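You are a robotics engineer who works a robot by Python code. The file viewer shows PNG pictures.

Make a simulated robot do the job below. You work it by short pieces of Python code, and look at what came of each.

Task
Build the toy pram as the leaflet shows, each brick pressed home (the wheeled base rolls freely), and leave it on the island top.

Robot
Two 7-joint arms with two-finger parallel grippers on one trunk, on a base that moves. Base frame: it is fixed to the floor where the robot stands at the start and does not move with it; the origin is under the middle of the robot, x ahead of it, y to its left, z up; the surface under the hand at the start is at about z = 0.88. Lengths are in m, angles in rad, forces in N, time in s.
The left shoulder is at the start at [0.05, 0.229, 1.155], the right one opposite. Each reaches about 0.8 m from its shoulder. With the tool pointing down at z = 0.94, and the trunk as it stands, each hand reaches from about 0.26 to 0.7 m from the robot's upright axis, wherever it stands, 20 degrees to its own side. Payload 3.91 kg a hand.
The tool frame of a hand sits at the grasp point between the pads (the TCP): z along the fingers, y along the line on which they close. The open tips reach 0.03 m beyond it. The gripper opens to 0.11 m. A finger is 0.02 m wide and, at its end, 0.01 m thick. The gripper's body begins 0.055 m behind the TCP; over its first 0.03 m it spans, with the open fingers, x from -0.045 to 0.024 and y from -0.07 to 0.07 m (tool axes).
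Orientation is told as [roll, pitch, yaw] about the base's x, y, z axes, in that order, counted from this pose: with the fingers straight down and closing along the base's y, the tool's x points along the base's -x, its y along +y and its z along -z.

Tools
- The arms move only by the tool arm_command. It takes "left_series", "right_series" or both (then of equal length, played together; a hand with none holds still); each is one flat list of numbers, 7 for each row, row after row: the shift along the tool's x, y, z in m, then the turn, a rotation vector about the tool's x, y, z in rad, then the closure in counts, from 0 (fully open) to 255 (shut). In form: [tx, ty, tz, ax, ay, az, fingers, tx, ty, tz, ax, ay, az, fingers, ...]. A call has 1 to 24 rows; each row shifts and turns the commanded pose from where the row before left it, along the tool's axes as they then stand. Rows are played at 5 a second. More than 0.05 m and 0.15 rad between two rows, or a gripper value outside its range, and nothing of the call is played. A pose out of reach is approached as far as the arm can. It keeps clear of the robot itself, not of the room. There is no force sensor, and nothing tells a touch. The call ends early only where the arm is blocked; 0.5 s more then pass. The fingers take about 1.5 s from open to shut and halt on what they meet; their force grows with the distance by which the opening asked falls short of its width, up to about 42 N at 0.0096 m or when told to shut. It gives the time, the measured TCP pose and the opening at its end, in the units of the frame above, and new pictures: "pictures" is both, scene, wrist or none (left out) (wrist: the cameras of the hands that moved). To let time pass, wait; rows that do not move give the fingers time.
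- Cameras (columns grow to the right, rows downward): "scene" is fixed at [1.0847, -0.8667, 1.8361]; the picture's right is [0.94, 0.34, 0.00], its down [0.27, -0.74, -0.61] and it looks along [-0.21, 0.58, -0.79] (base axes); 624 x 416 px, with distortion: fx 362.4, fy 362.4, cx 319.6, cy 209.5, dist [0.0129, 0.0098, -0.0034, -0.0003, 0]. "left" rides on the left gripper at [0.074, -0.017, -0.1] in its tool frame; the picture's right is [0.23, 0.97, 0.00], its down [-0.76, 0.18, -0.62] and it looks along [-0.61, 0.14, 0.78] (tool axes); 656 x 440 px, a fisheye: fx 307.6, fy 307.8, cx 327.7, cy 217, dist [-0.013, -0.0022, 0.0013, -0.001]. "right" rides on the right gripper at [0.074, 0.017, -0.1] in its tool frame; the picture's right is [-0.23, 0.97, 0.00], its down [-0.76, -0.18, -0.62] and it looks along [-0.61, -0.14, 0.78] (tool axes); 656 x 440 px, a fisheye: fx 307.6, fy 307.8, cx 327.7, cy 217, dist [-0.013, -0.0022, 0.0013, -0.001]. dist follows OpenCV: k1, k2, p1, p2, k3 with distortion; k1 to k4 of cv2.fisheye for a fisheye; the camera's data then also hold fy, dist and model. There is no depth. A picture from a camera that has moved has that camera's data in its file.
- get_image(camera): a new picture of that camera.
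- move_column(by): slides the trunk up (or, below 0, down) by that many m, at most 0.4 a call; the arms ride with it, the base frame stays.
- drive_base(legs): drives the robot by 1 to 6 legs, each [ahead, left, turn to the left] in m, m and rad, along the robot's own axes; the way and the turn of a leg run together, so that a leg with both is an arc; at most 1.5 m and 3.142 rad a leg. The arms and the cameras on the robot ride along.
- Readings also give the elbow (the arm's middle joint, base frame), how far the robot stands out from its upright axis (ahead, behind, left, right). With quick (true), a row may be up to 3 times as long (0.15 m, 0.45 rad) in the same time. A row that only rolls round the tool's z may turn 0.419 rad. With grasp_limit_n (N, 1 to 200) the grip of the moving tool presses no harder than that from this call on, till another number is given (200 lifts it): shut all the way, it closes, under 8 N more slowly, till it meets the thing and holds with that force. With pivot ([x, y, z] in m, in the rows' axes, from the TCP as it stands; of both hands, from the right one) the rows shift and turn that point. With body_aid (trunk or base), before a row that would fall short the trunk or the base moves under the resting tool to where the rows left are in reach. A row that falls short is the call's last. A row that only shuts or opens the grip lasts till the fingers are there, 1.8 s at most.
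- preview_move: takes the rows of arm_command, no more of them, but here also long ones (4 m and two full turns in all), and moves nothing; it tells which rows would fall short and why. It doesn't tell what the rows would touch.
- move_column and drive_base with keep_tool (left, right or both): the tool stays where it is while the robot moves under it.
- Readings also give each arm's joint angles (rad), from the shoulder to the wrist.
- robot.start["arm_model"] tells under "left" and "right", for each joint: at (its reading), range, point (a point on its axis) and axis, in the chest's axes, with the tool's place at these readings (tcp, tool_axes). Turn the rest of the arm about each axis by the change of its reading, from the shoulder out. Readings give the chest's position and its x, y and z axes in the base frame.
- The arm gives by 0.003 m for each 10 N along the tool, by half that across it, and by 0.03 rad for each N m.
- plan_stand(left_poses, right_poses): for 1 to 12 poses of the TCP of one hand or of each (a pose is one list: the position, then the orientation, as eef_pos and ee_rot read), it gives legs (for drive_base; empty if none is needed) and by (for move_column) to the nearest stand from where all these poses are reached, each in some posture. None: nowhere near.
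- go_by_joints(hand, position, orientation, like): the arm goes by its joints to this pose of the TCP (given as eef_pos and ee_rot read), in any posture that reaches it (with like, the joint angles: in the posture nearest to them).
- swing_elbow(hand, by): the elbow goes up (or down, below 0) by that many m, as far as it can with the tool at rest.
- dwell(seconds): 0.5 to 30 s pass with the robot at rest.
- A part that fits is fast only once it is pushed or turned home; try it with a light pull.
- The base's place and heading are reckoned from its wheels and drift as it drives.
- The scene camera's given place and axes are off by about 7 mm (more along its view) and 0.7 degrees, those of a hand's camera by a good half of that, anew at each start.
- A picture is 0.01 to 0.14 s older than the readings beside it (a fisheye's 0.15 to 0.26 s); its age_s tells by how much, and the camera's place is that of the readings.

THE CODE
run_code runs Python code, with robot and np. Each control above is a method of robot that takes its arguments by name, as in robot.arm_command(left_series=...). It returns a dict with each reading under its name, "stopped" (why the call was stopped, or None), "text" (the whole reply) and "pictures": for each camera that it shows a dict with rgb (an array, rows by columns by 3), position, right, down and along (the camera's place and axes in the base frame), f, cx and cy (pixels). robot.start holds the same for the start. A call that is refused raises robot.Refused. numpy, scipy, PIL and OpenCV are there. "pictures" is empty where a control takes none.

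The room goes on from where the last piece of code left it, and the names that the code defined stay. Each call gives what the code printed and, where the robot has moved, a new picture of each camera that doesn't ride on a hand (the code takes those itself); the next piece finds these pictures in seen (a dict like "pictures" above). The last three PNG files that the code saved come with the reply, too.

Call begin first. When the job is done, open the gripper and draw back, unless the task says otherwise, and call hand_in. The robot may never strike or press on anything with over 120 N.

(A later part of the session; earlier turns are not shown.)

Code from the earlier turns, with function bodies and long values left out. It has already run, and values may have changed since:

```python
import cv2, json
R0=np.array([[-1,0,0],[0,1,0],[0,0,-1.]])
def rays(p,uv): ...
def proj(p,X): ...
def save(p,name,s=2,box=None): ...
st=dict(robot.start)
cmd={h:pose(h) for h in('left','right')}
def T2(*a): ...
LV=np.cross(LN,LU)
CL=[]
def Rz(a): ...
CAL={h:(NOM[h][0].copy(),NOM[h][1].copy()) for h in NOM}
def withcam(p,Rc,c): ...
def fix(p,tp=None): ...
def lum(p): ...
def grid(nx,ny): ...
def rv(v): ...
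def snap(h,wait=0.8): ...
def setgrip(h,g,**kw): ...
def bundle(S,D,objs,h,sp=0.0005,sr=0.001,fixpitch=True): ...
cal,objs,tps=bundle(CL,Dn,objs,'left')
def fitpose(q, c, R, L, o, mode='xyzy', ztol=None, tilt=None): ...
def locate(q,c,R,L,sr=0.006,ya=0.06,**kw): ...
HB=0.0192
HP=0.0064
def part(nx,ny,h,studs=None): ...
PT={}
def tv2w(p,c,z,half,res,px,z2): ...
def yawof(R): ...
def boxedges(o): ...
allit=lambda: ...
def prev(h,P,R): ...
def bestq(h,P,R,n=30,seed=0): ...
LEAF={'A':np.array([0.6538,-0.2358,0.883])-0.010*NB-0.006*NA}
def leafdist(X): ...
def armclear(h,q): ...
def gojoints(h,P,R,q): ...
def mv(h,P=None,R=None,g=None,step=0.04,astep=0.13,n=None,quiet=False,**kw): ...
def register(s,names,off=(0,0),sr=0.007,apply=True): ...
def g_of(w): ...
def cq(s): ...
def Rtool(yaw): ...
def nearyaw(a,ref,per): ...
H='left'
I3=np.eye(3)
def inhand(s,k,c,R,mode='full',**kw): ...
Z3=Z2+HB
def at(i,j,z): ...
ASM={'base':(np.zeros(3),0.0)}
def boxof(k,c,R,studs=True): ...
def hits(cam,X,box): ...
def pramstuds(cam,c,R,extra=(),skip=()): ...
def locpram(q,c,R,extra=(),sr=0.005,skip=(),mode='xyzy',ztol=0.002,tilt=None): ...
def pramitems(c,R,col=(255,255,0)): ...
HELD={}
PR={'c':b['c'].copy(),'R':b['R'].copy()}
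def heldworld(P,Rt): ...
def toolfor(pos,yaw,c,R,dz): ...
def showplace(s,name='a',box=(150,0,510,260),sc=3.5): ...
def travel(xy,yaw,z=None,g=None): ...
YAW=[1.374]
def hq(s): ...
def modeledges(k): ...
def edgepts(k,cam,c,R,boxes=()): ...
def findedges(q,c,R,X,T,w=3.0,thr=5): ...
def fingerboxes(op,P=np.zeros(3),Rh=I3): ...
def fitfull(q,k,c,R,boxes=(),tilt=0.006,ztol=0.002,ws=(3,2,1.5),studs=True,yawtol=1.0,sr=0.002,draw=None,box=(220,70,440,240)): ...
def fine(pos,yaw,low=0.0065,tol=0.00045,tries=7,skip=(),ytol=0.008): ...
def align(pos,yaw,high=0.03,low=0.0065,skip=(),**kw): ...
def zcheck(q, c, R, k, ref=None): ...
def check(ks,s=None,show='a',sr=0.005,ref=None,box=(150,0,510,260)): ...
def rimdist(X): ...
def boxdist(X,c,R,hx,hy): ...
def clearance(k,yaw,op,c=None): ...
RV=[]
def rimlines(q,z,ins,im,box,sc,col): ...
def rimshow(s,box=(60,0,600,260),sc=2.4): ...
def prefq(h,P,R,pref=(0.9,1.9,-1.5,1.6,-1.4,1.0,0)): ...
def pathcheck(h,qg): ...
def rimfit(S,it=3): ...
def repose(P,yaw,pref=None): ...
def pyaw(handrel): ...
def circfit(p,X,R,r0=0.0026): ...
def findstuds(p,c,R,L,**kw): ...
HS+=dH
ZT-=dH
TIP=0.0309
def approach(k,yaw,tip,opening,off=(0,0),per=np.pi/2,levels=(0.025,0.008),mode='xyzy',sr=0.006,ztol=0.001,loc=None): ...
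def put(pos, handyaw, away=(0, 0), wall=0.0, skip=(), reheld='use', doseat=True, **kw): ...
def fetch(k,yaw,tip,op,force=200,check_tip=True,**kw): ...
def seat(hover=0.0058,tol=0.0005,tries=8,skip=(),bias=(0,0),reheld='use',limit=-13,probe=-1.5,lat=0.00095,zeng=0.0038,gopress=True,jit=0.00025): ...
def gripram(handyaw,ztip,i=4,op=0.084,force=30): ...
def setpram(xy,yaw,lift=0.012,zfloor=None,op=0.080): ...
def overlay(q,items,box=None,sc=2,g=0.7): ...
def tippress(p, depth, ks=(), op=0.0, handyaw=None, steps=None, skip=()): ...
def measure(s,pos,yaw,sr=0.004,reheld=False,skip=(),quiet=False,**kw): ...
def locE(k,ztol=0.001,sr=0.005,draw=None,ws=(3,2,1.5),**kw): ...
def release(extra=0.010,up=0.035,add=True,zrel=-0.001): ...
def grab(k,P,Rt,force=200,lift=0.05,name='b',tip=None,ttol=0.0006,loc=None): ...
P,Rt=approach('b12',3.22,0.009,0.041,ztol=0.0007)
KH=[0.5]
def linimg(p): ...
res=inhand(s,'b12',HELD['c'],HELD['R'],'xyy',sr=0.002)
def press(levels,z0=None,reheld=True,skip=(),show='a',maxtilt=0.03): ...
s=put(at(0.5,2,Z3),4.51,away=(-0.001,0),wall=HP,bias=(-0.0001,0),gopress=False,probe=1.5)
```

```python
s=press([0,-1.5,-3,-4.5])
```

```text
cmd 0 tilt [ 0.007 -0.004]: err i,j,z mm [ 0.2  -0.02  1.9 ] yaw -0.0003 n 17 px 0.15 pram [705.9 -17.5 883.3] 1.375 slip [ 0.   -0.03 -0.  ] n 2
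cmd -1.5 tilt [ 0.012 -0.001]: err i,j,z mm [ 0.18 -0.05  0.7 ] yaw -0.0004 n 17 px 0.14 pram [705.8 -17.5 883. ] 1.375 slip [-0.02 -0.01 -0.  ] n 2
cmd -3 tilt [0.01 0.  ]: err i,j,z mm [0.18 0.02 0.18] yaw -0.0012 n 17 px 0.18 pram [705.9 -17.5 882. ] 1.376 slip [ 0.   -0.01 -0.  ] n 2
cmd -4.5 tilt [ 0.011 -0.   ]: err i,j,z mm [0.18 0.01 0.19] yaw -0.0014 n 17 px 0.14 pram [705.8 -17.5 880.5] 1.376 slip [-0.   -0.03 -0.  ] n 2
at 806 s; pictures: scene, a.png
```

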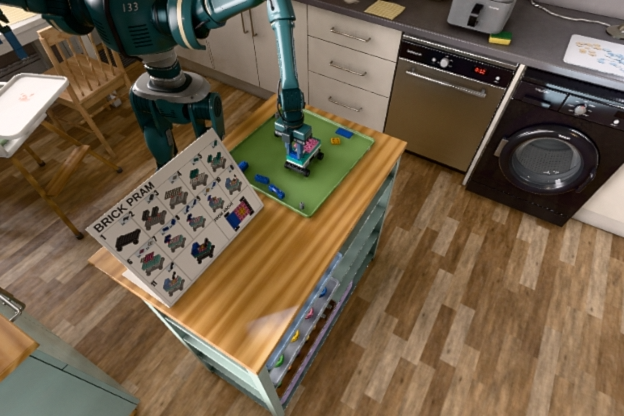

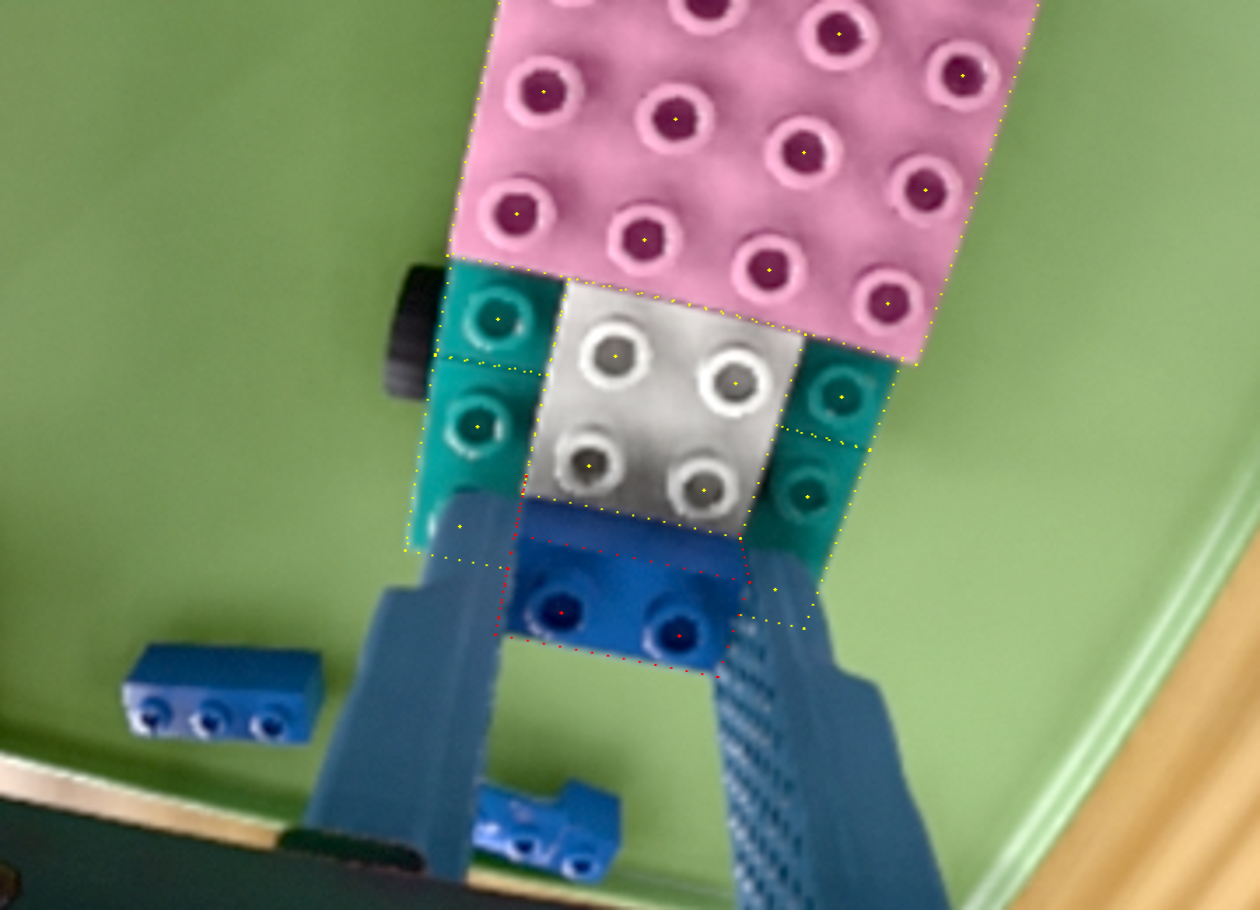

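```python
release(extra=0.008,zrel=0.0); s=check(['b12'],show=None)
travel((0.64,-0.09),4.6,g=g_of(0.09)); s1=snap(H); print(st['left_joint angles'],armclear(H,st['left_joint angles']))
travel((0.55,-0.06),4.3,z=1.02); s2=snap(H); print(st['left_joint angles'],armclear(H,st['left_joint angles']))
def relocate_est(S,ks):
    for k in ks:
        o=PT[k];C=[]
        for s in S:
            res=locate(fix(s),o['c'],o['R'],o['L'],sr=0.005,mode='xyy')
            if res and len(res[2])>=min(2,len(o['L'])): C.append(np.r_[res[0],nearyaw(yawof(res[1]),yawof(o['R']),2*np.pi)])
        if C: m=np.mean(C,0); print(k,len(C),np.round((m[:3]-o['c'])*1000,1),m[:2],round(m[3],3)); o['c']=m[:3]; o['R']=Rz(m[3])
relocate_est([s1,s2,RV[3],RV[4],RV[5]],['b13a','b13b','barch','slope','r2'])
def leafshow(s,name):
    q=fix(s); im=overlay(q,[(o,o['c'],o['R'],(255,255,0)) for k,o in PT.items() if k not in ASM],(0,0,656,300))
    for u in proj(q,LEAF['A']+np.linspace(0,.305,40)[:,None]*LV)*2+.5: cv2.circle(im,(int(u[0]),int(u[1])),2,(255,0,0),-1)
    save(im,name,1)
leafshow(s1,'a');leafshow(s2,'b');leafshow(RV[4],'c')
```

```text
pram [705.6 -16.5 883.8] 1.378 tilt [0.0013 0.0013] n 20 px 0.1 0.24 | read-cmd [-0.5 -3.1  0.3]
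   b12 gap mm, n, nref, px (np.float64(-0.2), 1, 18, 0.05)
[-0.202, 2.332, -0.667, 1.927, -0.801, 0.651, 2.639] (0.106, 1.02)
[-0.354, 2.463, -0.654, 2.257, -1.007, 0.307, 2.688] (0.106, 0.984)
b13a 3 [0.1 0.  0. ] [ 0.4546 -0.1257] 0.939
b13b 3 [0.7 0.6 0. ] [ 0.5965 -0.1512] -0.059
barch 4 [ 1.6  0.9 -0. ] [ 0.6655 -0.1855] -0.427
slope 3 [-0.  0. -0.] [ 0.4983 -0.1307] -1.782
r2 2 [0.1 0.3 0. ] [ 0.767  -0.2162] -0.023
at 814 s; pictures: scene, a.png, b.png, c.png
```

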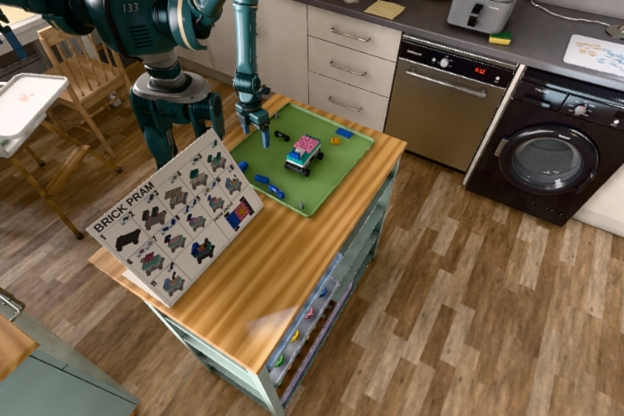

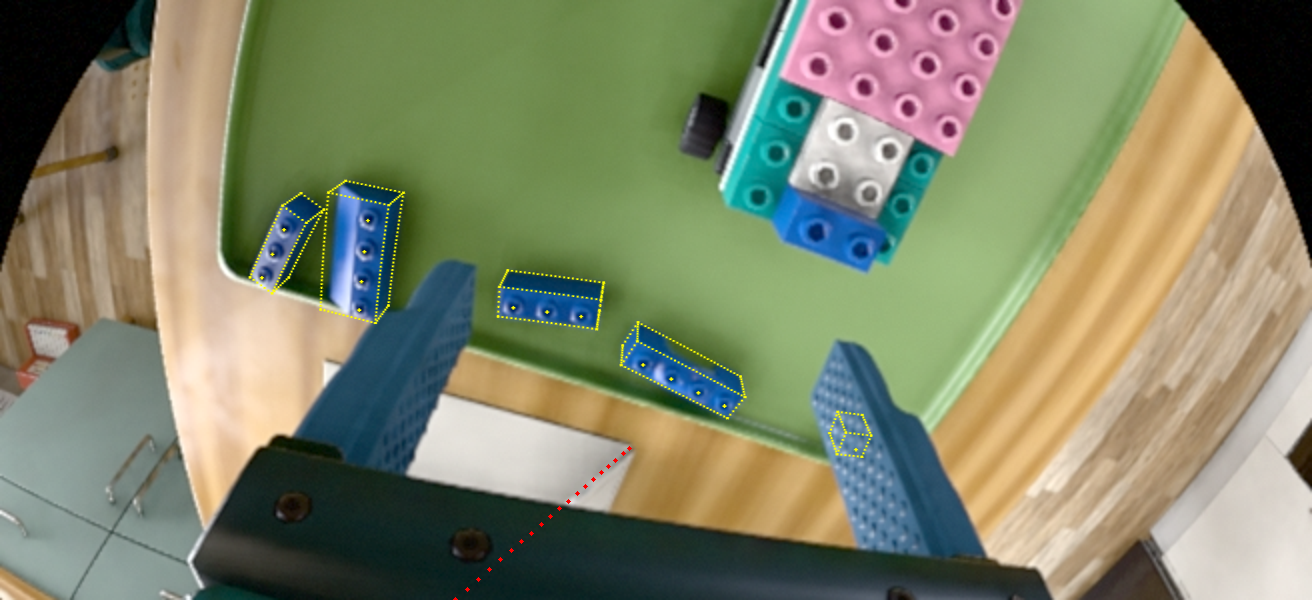

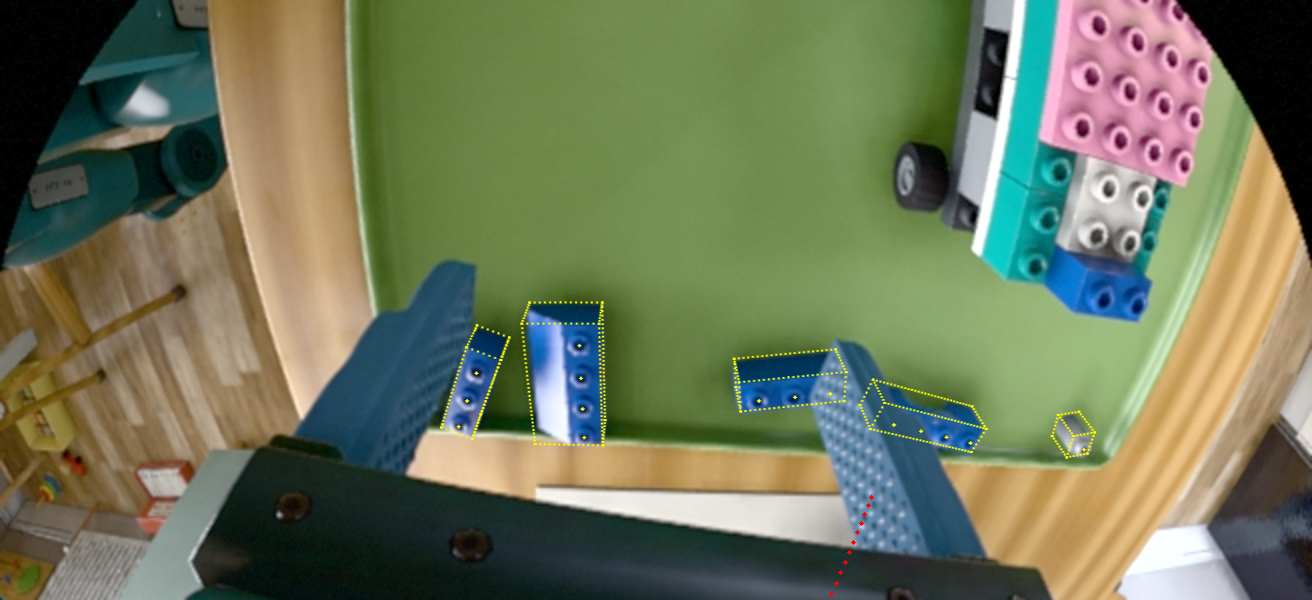

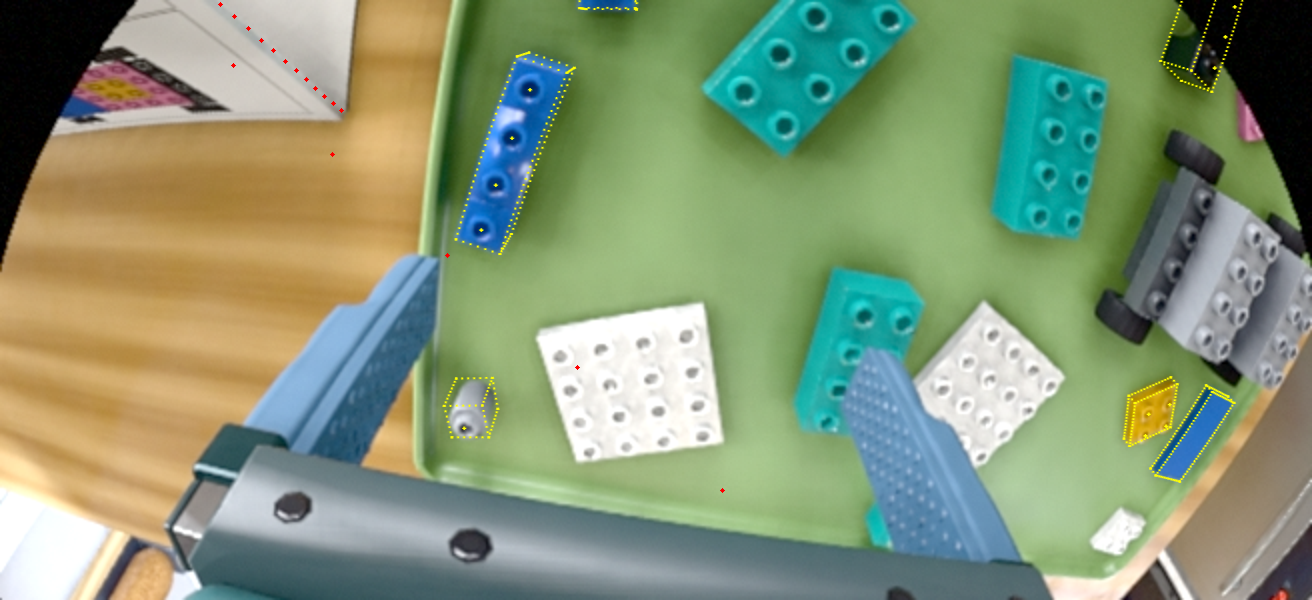

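```python
qh=withcam(s1,*CAL['left'])
for uv in[(250,447),(1040,565),(190,560),(1083,670),(195,590),(1085,690),(110,770),(1128,820)]:
    d=rays(qh,[np.array(uv)/2])[0];print(uv,np.round(qh['position']+d*(0.024-qh['position'][0])/d[0],3))
def handpts():
    X=[(x,y,z) for x in(-.045,-.01,.024) for y in np.linspace(-.07,.07,8) for z in(-.055,-.085)]
    X+=[(x,y,z) for x in(-.05,-.01,.03) for y in np.linspace(-.068,.068,8) for z in(-.1,-.12)]
    X+=[(.045*np.cos(a),.045*np.sin(a),z) for a in np.linspace(0,6.28,12) for z in(-.14,-.17,-.2,-.23)]
    X+=[(.08+x,-.017+y,-.11+z) for x in(-.025,.025) for y in(-.025,.025) for z in(-.025,.02)]
    return np.array(X)
HP_=handpts()
def handclear(P,Rt):
    X=HP_@Rt.T+P; dl=leafdist(X).min(); dp=9
    for k,(p,y) in ASM.items():
        c,R,lo,hi=boxof(k,np.r_[PR['c'][:2],ZT]+PR['R']@p,PR['R']@Rz(y)); l=(X-c)@R; dp=min(dp,np.linalg.norm(np.maximum(np.maximum(lo-l,l-hi),0),axis=1).min())
    return round(dl*1000),round(dp*1000)
for k,tip in(('b13b',.012),('barch',.012),('r2',.012),('b13a',.012),('slope',.001)):
    o=PT[k]
    for n in range(4):
        y=yawof(o['R'])%(np.pi/2)+n*np.pi/2; acr=abs(np.sin(y-yawof(o['R'])))<.5; w=(o['ny'] if acr else o['nx'])*.016
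        print(k,'yaw %.2f'%y,'across' if acr else 'along','leaflet,pram mm',handclear(o['c']+[0,0,tip+TIP],Rtool(y)),clearance(k,y,w+.007))
```

```text
(250, 447) [ 0.024 -0.055 -0.057]
(1040, 565) [ 0.024  0.054 -0.056]
(190, 560) [ 0.024 -0.054 -0.075]
(1083, 670) [ 0.024  0.053 -0.075]
(195, 590) [ 0.024 -0.051 -0.078]
(1085, 690) [ 0.024  0.052 -0.078]
(110, 770) [ 0.024 -0.052 -0.099]
(1128, 820) [ 0.024  0.051 -0.098]
b13b yaw 1.51 along leaflet,pram mm (17, 35) ('barch', np.float64(4.4))
b13b yaw 3.08 across leaflet,pram mm (14, 42) ('rim', np.float64(9.6))
b13b yaw 4.65 along leaflet,pram mm (31, 56) ('barch', np.float64(4.4))
b13b yaw 6.22 across leaflet,pram mm (14, 26) ('rim', np.float64(9.6))
barch yaw 1.14 along leaflet,pram mm (49, 58) ('rim', np.float64(1.7))
barch yaw 2.71 across leaflet,pram mm (10, 35) ('rim', np.float64(-5.1))
barch yaw 4.29 along leaflet,pram mm (35, 34) ('rim', np.float64(1.7))
barch yaw 5.86 across leaflet,pram mm (24, 36) ('rim', np.float64(-5.1))
r2 yaw 1.55 along leaflet,pram mm (95, 87) ('rim', np.float64(0.9))
r2 yaw 3.12 across leaflet,pram mm (117, 62) ('rim', np.float64(-8.6))
r2 yaw 4.69 along leaflet,pram mm (96, 47) ('rim', np.float64(0.9))
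r2 yaw 6.26 across leaflet,pram mm (84, 66) ('rim', np.float64(-8.6))
b13a yaw 0.94 across leaflet,pram mm (56, 138) ('slope', np.float64(2.0))
b13a yaw 2.51 along leaflet,pram mm (34, 137) ('rim', np.float64(-18.6))
b13a yaw 4.08 across leaflet,pram mm (57, 151) ('slope', np.float64(2.0))
b13a yaw 5.65 along leaflet,pram mm (58, 133) ('rim', np.float64(-18.6))
slope yaw 1.36 across leaflet,pram mm (23, 90) ('b13a', np.float64(-2.9))
slope yaw 2.93 along leaflet,pram mm (45, 77) ('rim', np.float64(-19.3))
slope yaw 4.50 across leaflet,pram mm (37, 103) ('b13a', np.float64(-2.9))
slope yaw 6.07 along leaflet,pram mm (30, 105) ('rim', np.float64(-19.3))
at 814 s; pictures: none, as the robot has not moved
```

```python
travel((0.66,-0.03),3.6,z=1.09)
repose((0.66,-0.04,1.09),3.08)
k='b13b';o=PT[k]
travel(o['c']+[0.005,0,0],3.08,z=1.05,g=g_of(0.026)); print(st['left_joint angles'],st['left_elbow'],armclear(H,st['left_joint angles']))
P,Rt=approach(k,3.08,0.012,0.026,off=(0.005,0),ztol=0.0007); print(st['left_joint angles'],armclear(H,st['left_joint angles']))
s=grab(k,P,Rt,tip=0.012,ttol=0.0007,lift=0.06)
```

```text
repose [ 0.89  2.05 -1.16  1.95 -1.36  1.27  1.29] (0.153, 1.053)
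[0.819, 2.066, -1.119, 1.946, -1.332, 1.243, 1.278]
[0.721, 1.651, -0.897, 1.913, -1.571, 1.386, 1.642] [0.6195, 0.1433, 1.2922] (0.023, 1.012)
b13b dz 0.036 corr mm [ 1.7 -1.   0.6] yaw 0.005 n 3 px 0.19
b13b dz 0.008 corr mm [-0.8  0.2 -0.3] yaw -0.001 n 3 px 0.13
[0.572, 1.513, -1.023, 1.784, -1.723, 1.143, 1.656] (-0.003, 0.901)
before closing [  5.15  -0.52 -42.9 ] tips over underside 12.0 by reading 12.3 3
opening 0.0145
in hand b13b [  4.95   0.18 -42.7 ] rot [ 0.     -0.      0.0065] 3 0.18
opening 0.0145 expected [  5.2   0.2 -42.9]
at 829 s; pictures: scene, a.png, b.png
```

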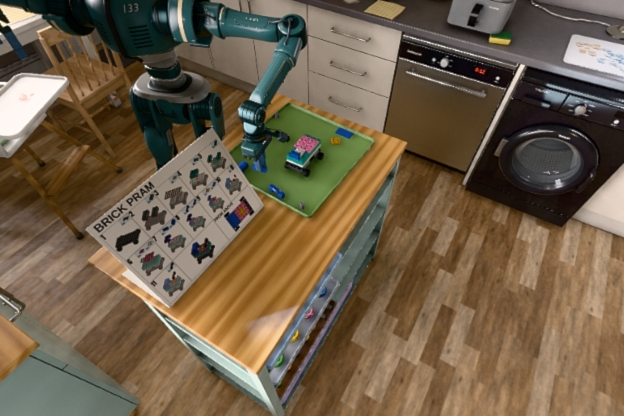

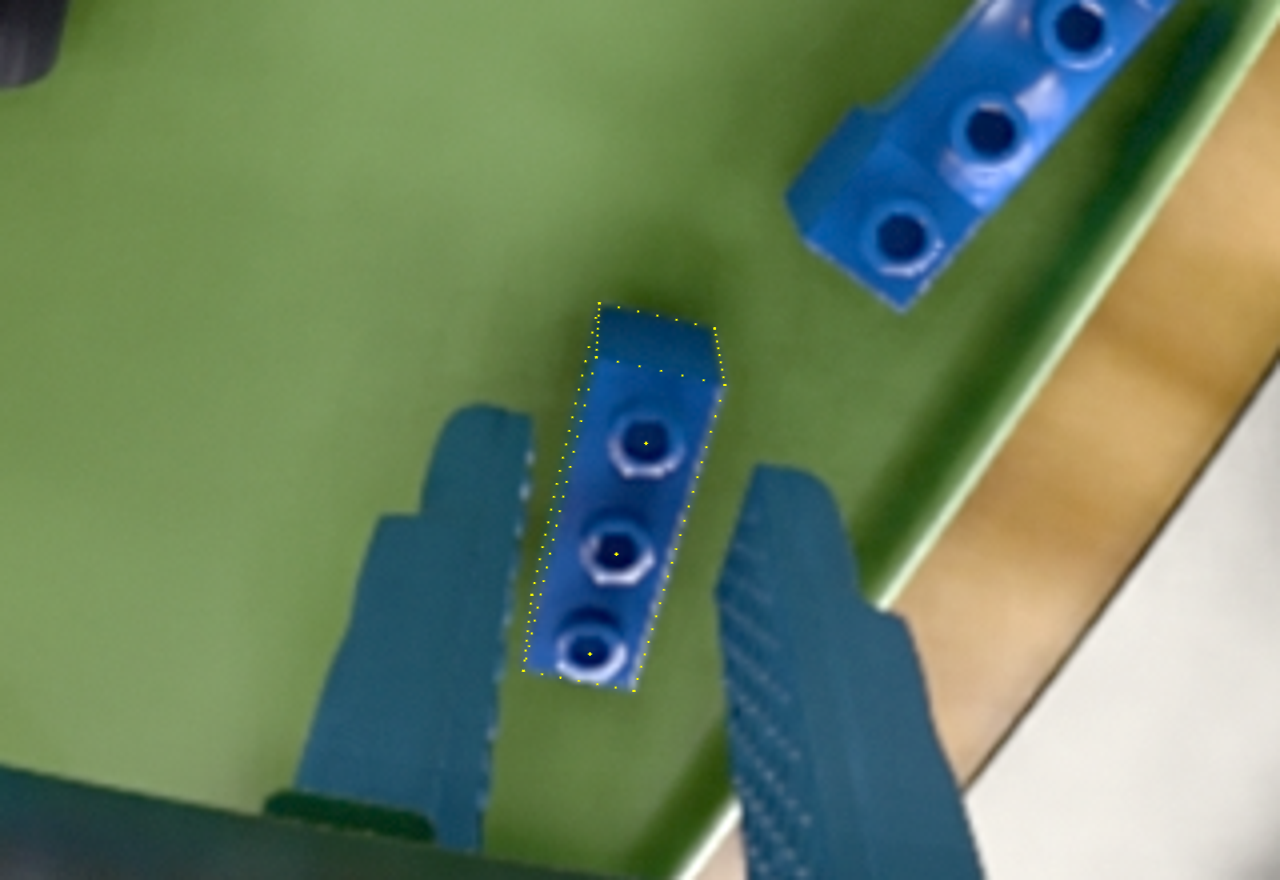

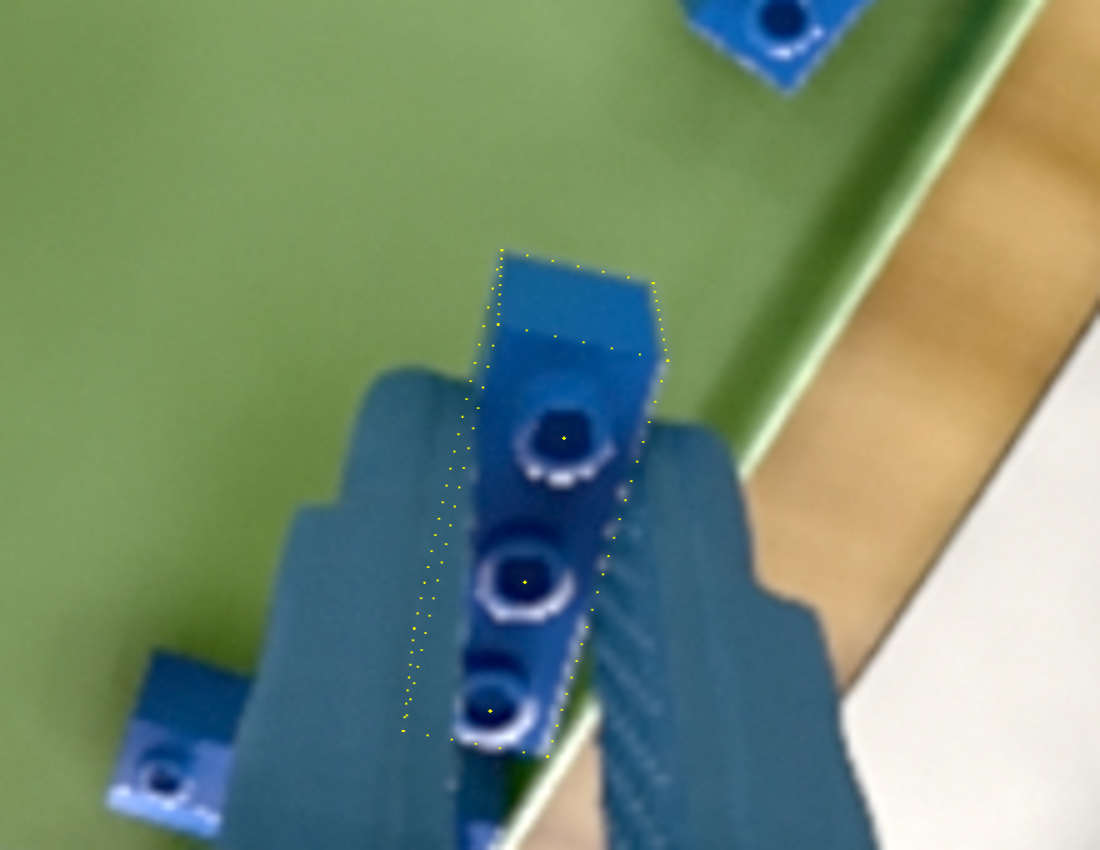

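```python
mv(H,cmd[H][0]+[0.0,0.04,0.03],quiet=True,step=0.02)
s=put(at(1.5,0.5,Z3),4.51,away=(-0.001,-0.0012),wall=HB+HS,bias=(-0.0001,-0.0001),gopress=False,probe=1.0)
if HELD['ok']: s=press([-1.5,-3.5,-5.5,-7])
```

```text
q [ 0.69  1.92 -1.09  1.66 -1.32  1.19  2.56]
err i,j,z mm [ 2.   -1.25 40.62] yaw -0.0021 n 20 px 0.12 pram [704.7 -19.2 884.6] 1.38 slip [-0.19 -0.23 -0.  ] n 3
err i,j,z mm [-0.89 -0.19 27.54] yaw -0.0026 n 19 px 0.1 pram [705.5 -19.6 884.4] 1.383 slip [-0.01 -0.03 -0.  ] n 3
err i,j,z mm [-1.73 -0.79 27.46] yaw 0.007 n 19 px 0.11 pram [706.1 -18.7 884.5] 1.375 slip [-0.02  0.01 -0.  ] n 3
err i,j,z mm [ 0.23 -1.34 27.88] yaw -0.0021 n 19 px 0.11 pram [705.4 -20.2 884.1] 1.379 slip [ 0.02  0.01 -0.  ] n 3
err i,j,z mm [-0.57 -1.83 28.06] yaw -0.0023 n 19 px 0.1 pram [704.7 -20.1 883.9] 1.381 slip [-0.01 -0.01 -0.  ] n 3
err i,j,z mm [-1.09 -0.99 27.81] yaw -0.0016 n 19 px 0.1 pram [705.1 -20.  884.2] 1.382 slip [ 0.01  0.   -0.  ] n 3
hover 1 [ 0.18 -0.48  5.43] 0.0071
  touch [ 0.32 -0.03  3.54] probe [ 0.32 -0.08  3.19] 0.0055
cmd -1.5 tilt [0.001 0.005]: err i,j,z mm [0.31 0.   0.63] yaw 0.0051 n 18 px 0.11 pram [705.4 -20.1 881.5] 1.377 slip [ 0.   -0.01 -0.  ] n 3
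cmd -3.5 tilt [0.004 0.009]: err i,j,z mm [ 0.32 -0.03  0.35] yaw 0.0053 n 18 px 0.17 pram [705.4 -20.1 879.8] 1.376 slip [ 0.01  0.   -0.  ] n 3
cmd -5.5 tilt [0.003 0.011]: err i,j,z mm [ 0.3  -0.03  0.28] yaw 0.0055 n 18 px 0.18 pram [705.4 -20.1 877.9] 1.376 slip [ 0.01 -0.   -0.  ] n 3
cmd -7 tilt [0.003 0.012]: err i,j,z mm [ 0.3  -0.03  0.24] yaw 0.0055 n 18 px 0.16 pram [705.4 -20.1 876.4] 1.376 slip [-0. -0. -0.] n 3
at 853 s; pictures: scene, a.png
```

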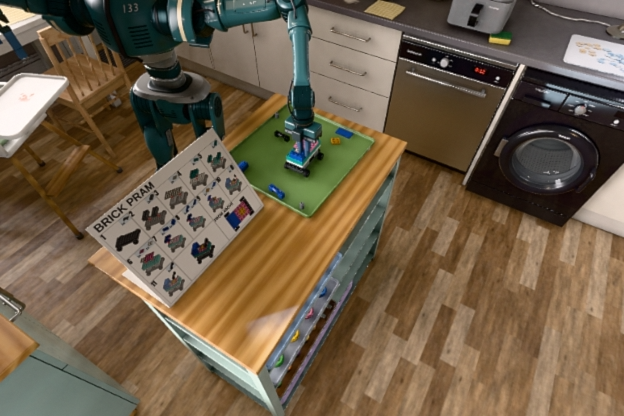

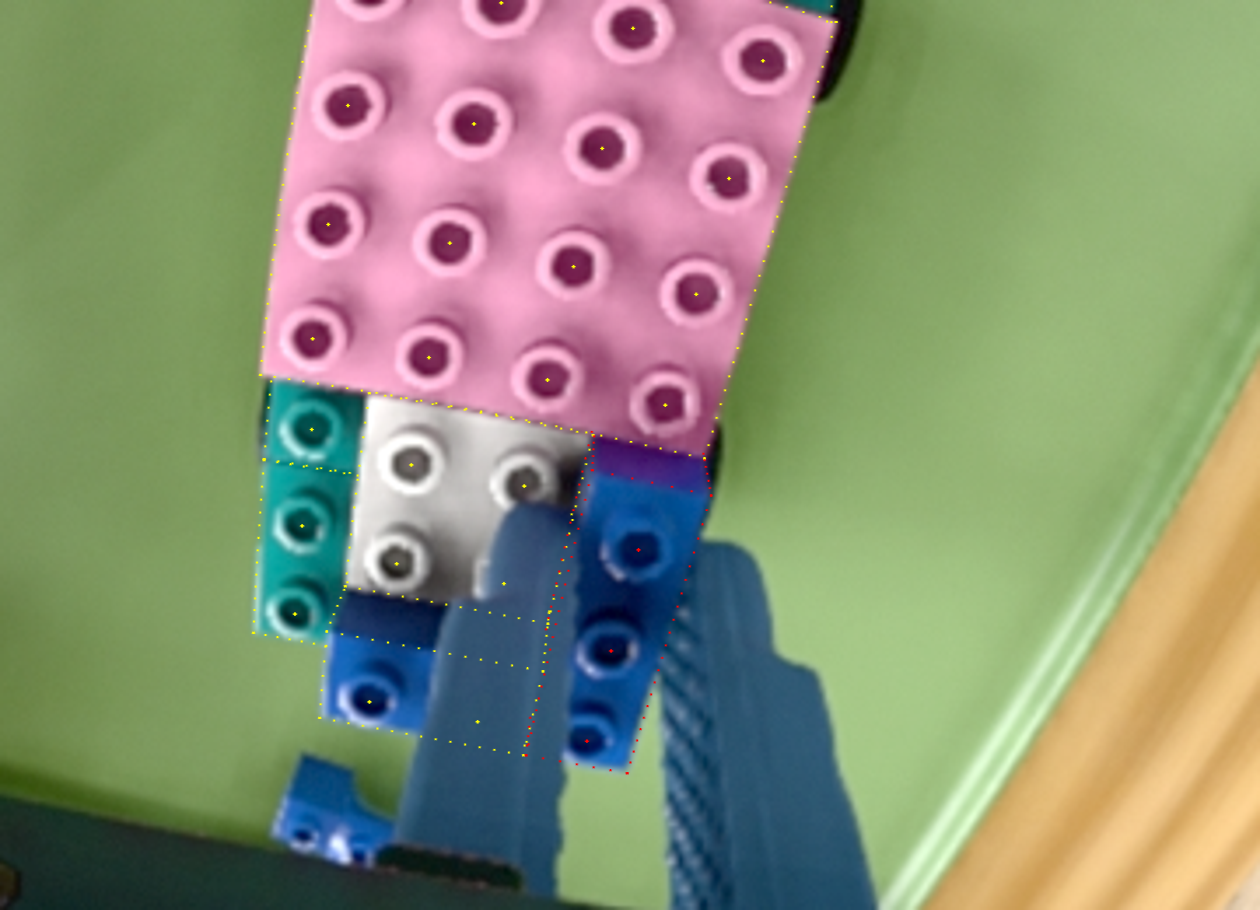

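```python
release(extra=0.007,zrel=0.0); setgrip(H,g_of(0.06)); s=check(['b13b','b12'],show='c')
k='b13a';o=PT[k]
travel((0.55,-0.06),4.08,g=g_of(0.025)); print(st['left_joint angles'],armclear(H,st['left_joint angles']))
mv(H,np.r_[o['c'][:2]+[0.02,0.02],1.01],quiet=True); print(st['left_joint angles'],armclear(H,st['left_joint angles']),clearance(k,4.08,0.025,o['c']+o['R']@[0.005,0,0]))
P,Rt=approach(k,4.08,0.012,0.025,off=(0.005,0),ztol=0.0007); print(st['left_joint angles'],armclear(H,st['left_joint angles']))
s=grab(k,P,Rt,tip=0.012,ttol=0.0007,lift=0.06)
```

```text
pram [704.  -20.2 883.2] 1.378 tilt [-0.0006  0.0016] n 22 px 0.09 0.33 | read-cmd [0.5 0.3 1. ]
   b13b gap mm, n, nref, px (np.float64(0.14), 3, 19, 0.1)
   b12 gap mm, n, nref, px (np.float64(-0.09), 1, 21, 0.06)
[0.702, 2.005, -1.056, 2.295, -1.513, 1.126, 2.724] (0.102, 1.021)
['left hand out of reach, approached as far as the arm can: row 3 (row 3: joint 2, 7 at its end (1 is at the shoulder); short by 0.007 m and 0.0 rad)']
Traceback (most recent call last):
  File "code87", line 5, in <module>
    mv(H,np.r_[o['c'][:2]+[0.02,0.02],1.01],quiet=True); print(st['left_joint angles'],armclear(H,st['left_joint angles']),clearance(k,4.08,0.025,o['c']+o['R']@[0.005,0,0]))
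    ~~^^^^^^^^^^^^^^^^^^^^^^^^^^^^^^^^^^^^^^^^^^^^^^^^^
  File "code34", line 11, in mv
    print([l for l in r['text'].split('\n') if 'reach' in l or 'short' in l]); sync(h); raise RuntimeError('fell short')
                                                                                        ^^^^^^^^^^^^^^^^^^^^^^^^^^^^^^^^
RuntimeError: fell short
at 862 s; pictures: scene, c.png
```

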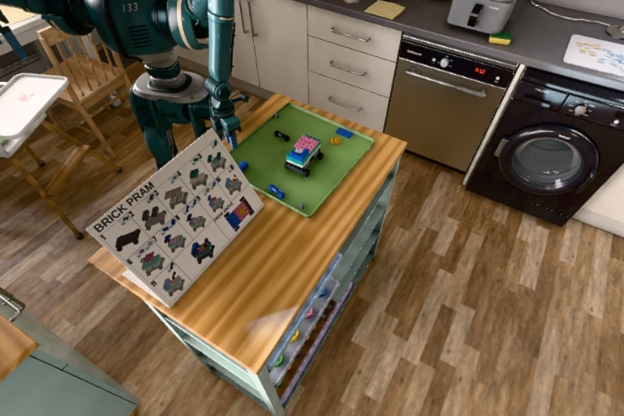

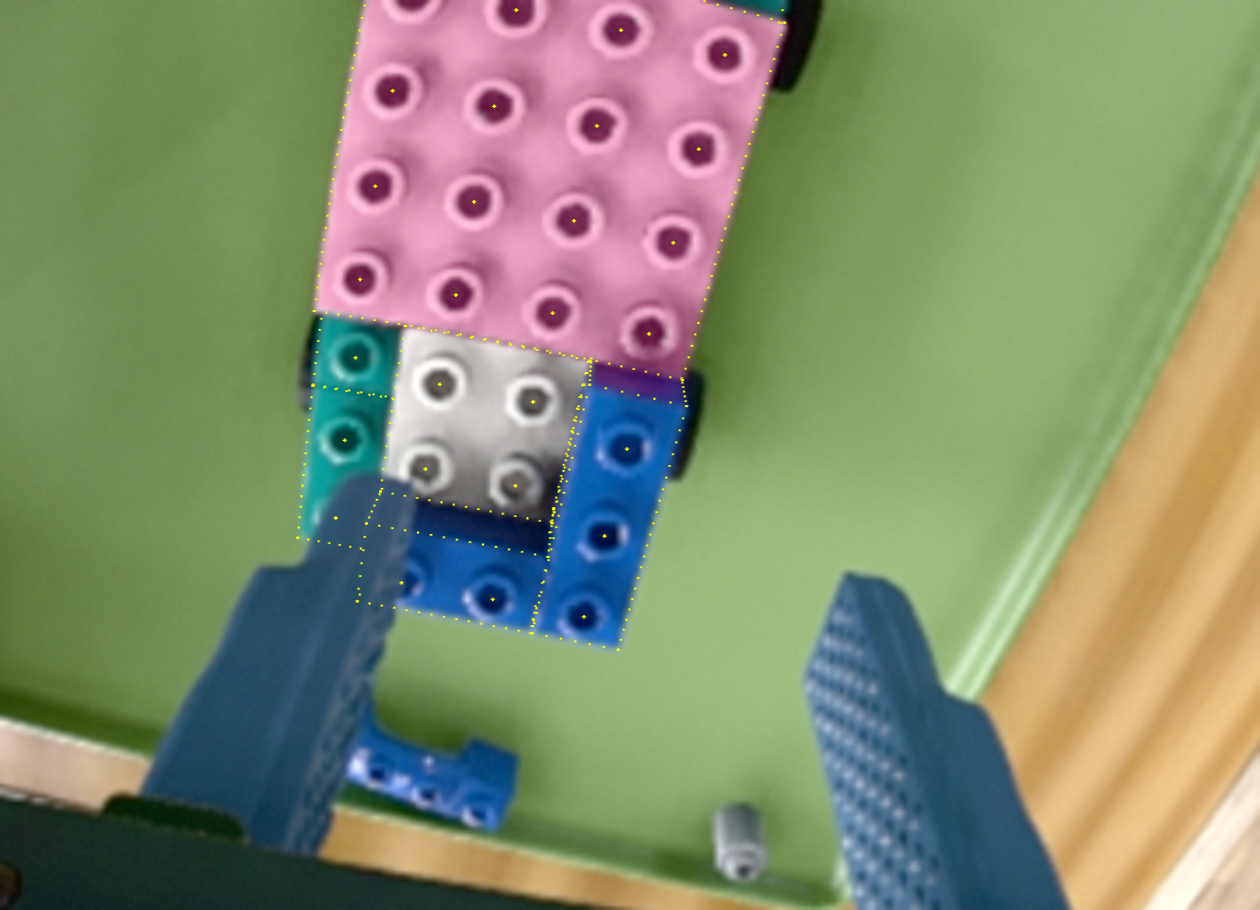

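```python
mv(H,np.array([0.53,-0.06,1.05]),quiet=True,step=0.02)
mv(H,np.array([0.58,0.0,1.09]),quiet=True,step=0.02)
print(st['left_joint angles'],st['left_elbow'])
for y in (0.94,4.08):
    for P in ([0.56,0.0,1.09],[0.4546,-0.1257,1.0],[0.4546,-0.1257,0.928]):
        try:
            q=prefq(H,np.array(P),Rtool(y)); print(y,P,np.round(q,2),armclear(H,q))
        except Exception as e: print(y,P,e)
```

```text
[0.367, 2.44, -1.042, 2.292, -1.093, 0.763, 2.251] [0.5112, 0.2048, 1.4927]
0.94 [0.56, 0.0, 1.09] [ 1.04  2.23 -1.27  2.36 -1.44  1.25 -0.62] (0.128, 1.055)
0.94 [0.4546, -0.1257, 1.0] [ 0.98  1.51 -1.31  2.31 -1.83  1.35  0.04] (0.044, 0.965)
0.94 [0.4546, -0.1257, 0.928] [ 0.89  1.42 -1.47  2.2  -2.    1.18  0.08] (0.049, 0.893)
4.08 [0.56, 0.0, 1.09] [ 0.98  2.24 -1.25  2.36 -1.42  1.21  2.51] (0.166, 1.055)
4.08 [0.4546, -0.1257, 1.0] unsupported operand type(s) for *: 'NoneType' and 'float'
4.08 [0.4546, -0.1257, 0.928] [-0.21  0.91 -0.06  2.2  -2.27  1.72  2.88] (0.048, 0.893)
at 865 s; pictures: scene
```

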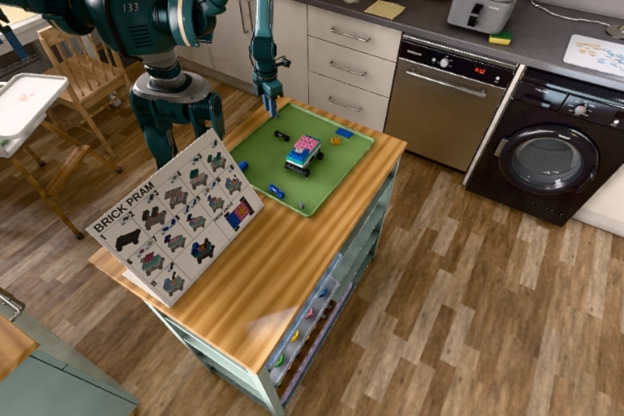

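```python
mv(H,np.array([0.58,0.0,1.09]),Rtool(2.6),quiet=True); YAW[0]=2.6
mv(H,np.array([0.58,0.0,1.09]),Rtool(0.94),quiet=True); YAW[0]=0.94
repose([0.56,0.0,1.09],0.94)
k='b13a'; print(clearance(k,0.94,0.03), [handclear(np.r_[PT[k]['c'][:2],z],Rtool(0.94)) for z in (1.06,1.03,1.0,0.96,0.927)])
mv(H,np.array([0.50,-0.04,1.04]),g=g_of(0.03),quiet=True,step=0.03)
mv(H,np.array([0.455,-0.10,1.0]),quiet=True,step=0.02)
print(st['left_joint angles'],armclear(H,st['left_joint angles']))
s=snap(H,0.7); relocate_est([s],['b13a','slope']); save(s,'a')
```

```text
repose [ 1.04  2.23 -1.27  2.37 -1.44  1.25 -0.62] (0.128, 1.054)
[1.031, 2.232, -1.279, 2.367, -1.443, 1.239, -0.616]
('slope', np.float64(-1.2)) [(31, 197), (28, 178), (33, 161), (48, 143), (56, 135)]
[0.88, 1.587, -1.265, 2.379, -1.85, 1.299, 0.052] (0.065, 0.965)
b13a 1 [ 0.  -0.7 -0. ] [ 0.4546 -0.1265] 0.949
slope 1 [ 0.1 -0.8 -0. ] [ 0.4983 -0.1315] -1.78
at 875 s; pictures: scene, a.png
```

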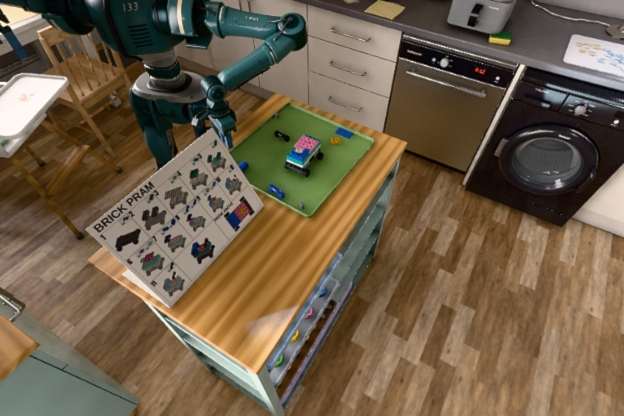

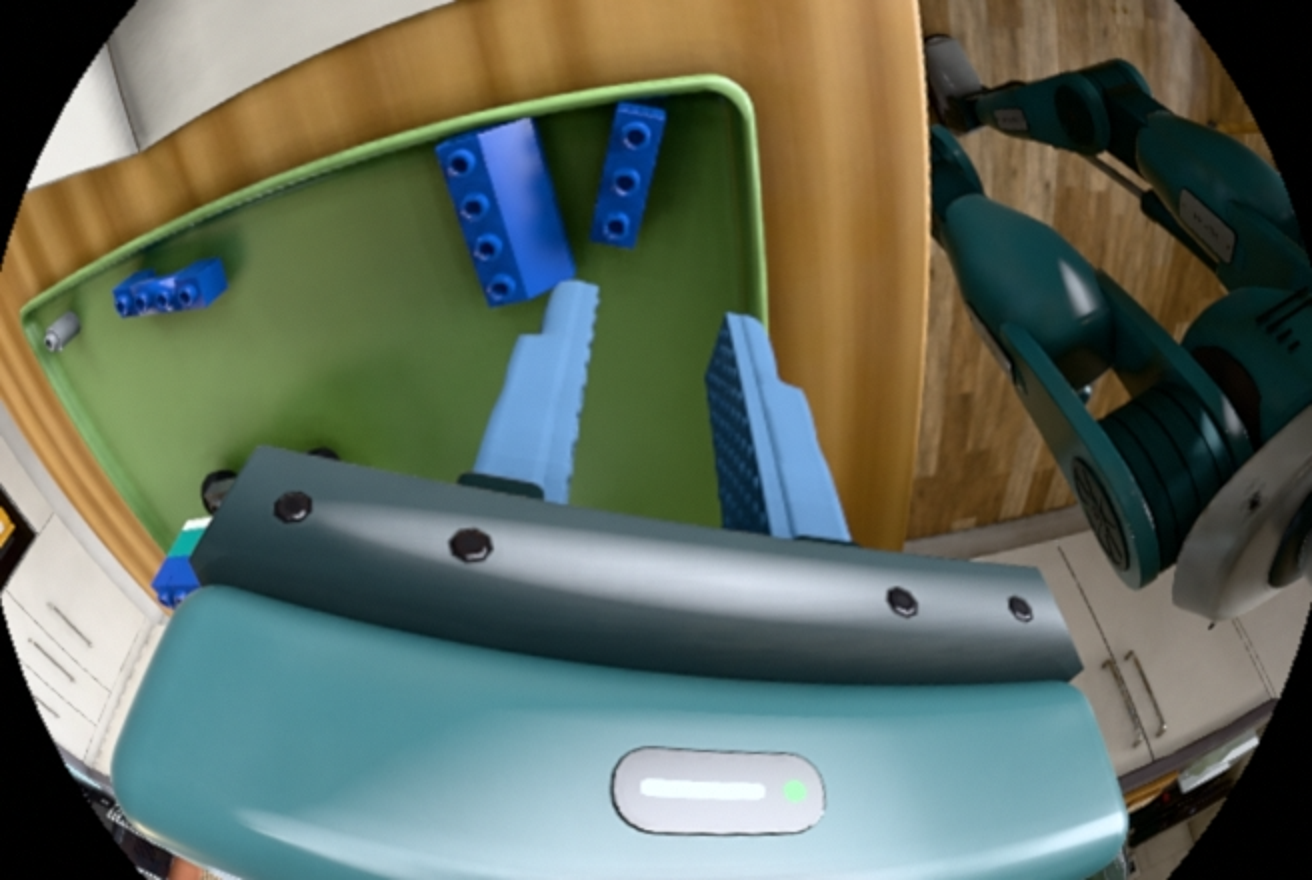

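```python
k='b13a'; print(clearance(k,0.949,0.025))
P,Rt=approach(k,0.949,0.012,0.025,off=(-0.005,0))
print(P,st['left_joint angles'],armclear(H,st['left_joint angles']))
```

```text
('slope', np.float64(1.1))
b13a dz 0.036 corr mm [0.6 1.6 0.4] yaw -0.007 n 3 px 0.1
b13a dz 0.008 corr mm [-0.7 -0.8  0.1] yaw 0.012 n 3 px 0.17
[ 0.4516 -0.1298  0.9276] [0.785, 1.412, -1.321, 2.206, -1.995, 1.223, 0.073] (0.044, 0.901)
at 880 s; pictures: scene, a.png
```

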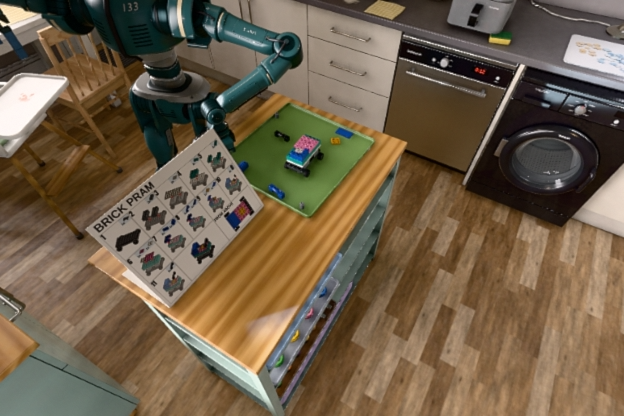

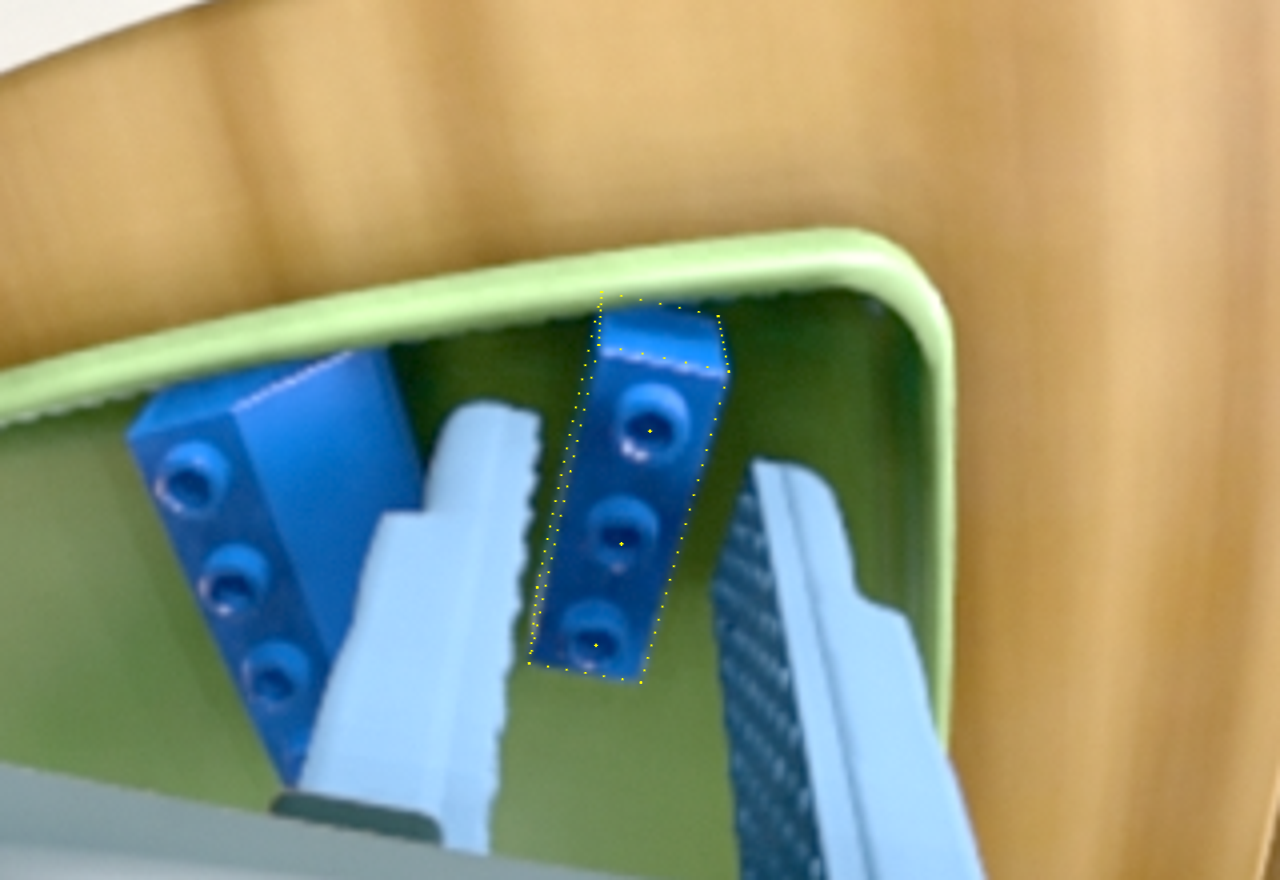

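```python
s=grab(k,P,Rt,force=200,tip=0.012,ttol=0.001)
print(HELD)
mv(H,np.array([0.50,-0.05,1.02]),quiet=True,step=0.02)
mv(H,np.array([0.58,-0.02,1.06]),quiet=True,step=0.03)
print(st['left_joint angles'],st['left_opening'])
```

```text
before closing [  5.14  -0.46 -43.56] tips over underside 12.66 by reading 12.89 3
opening 0.0142
in hand b13a [  4.94   0.06 -43.42] rot [-0.     -0.     -0.0071] 3 0.62
opening 0.0142 expected [  5.1   0.2 -43.6]
{'k': 'b13a', 'c': array([ 0.0049,  0.0001, -0.0434]), 'R': array([[ 1.,  0.,  0.],
       [ 0.,  1., -0.],
       [-0.,  0.,  1.]])}
[0.958, 2.115, -1.311, 2.257, -1.499, 1.164, -0.604] 0.0142
at 887 s; pictures: scene, b.png
```

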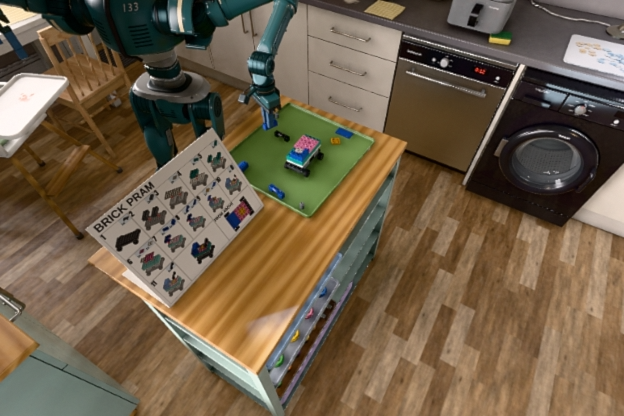

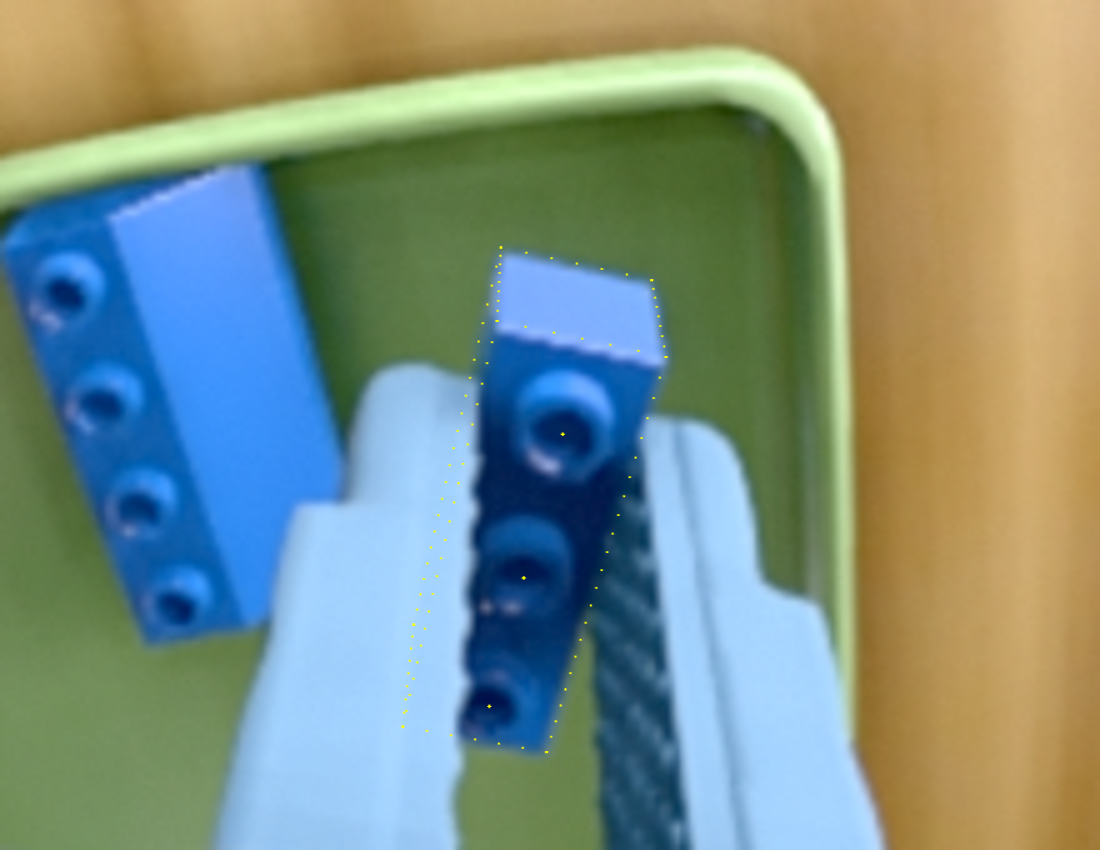

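```python
s=put(at(1.5,3.5,Z3),4.51,away=(-0.001,0.0012),wall=HB+HS,bias=(-0.0001,0.0001),gopress=False,probe=1.0)
print(HELD['ok'])
```

```text
q [ 0.8   1.98 -1.17  1.87 -1.38  1.19  2.71]
err i,j,z mm [-1.8   2.82 41.55] yaw -0.0023 n 24 px 0.1 pram [705.5 -20.2 883. ] 1.38 slip [ 0.62 -0.08  0.  ] n 3
err i,j,z mm [-0.72  1.46 27.06] yaw -0.0025 n 21 px 0.13 pram [705.6 -20.5 883.4] 1.383 slip [-0.   -0.01  0.  ] n 3
hover 1 [0.21 0.49 5.26] 0.0025
  touch [-0.19 -0.01  3.01] probe [-0.19 -0.01  2.87] 0.0007
True
at 903 s; pictures: scene, a.png
```

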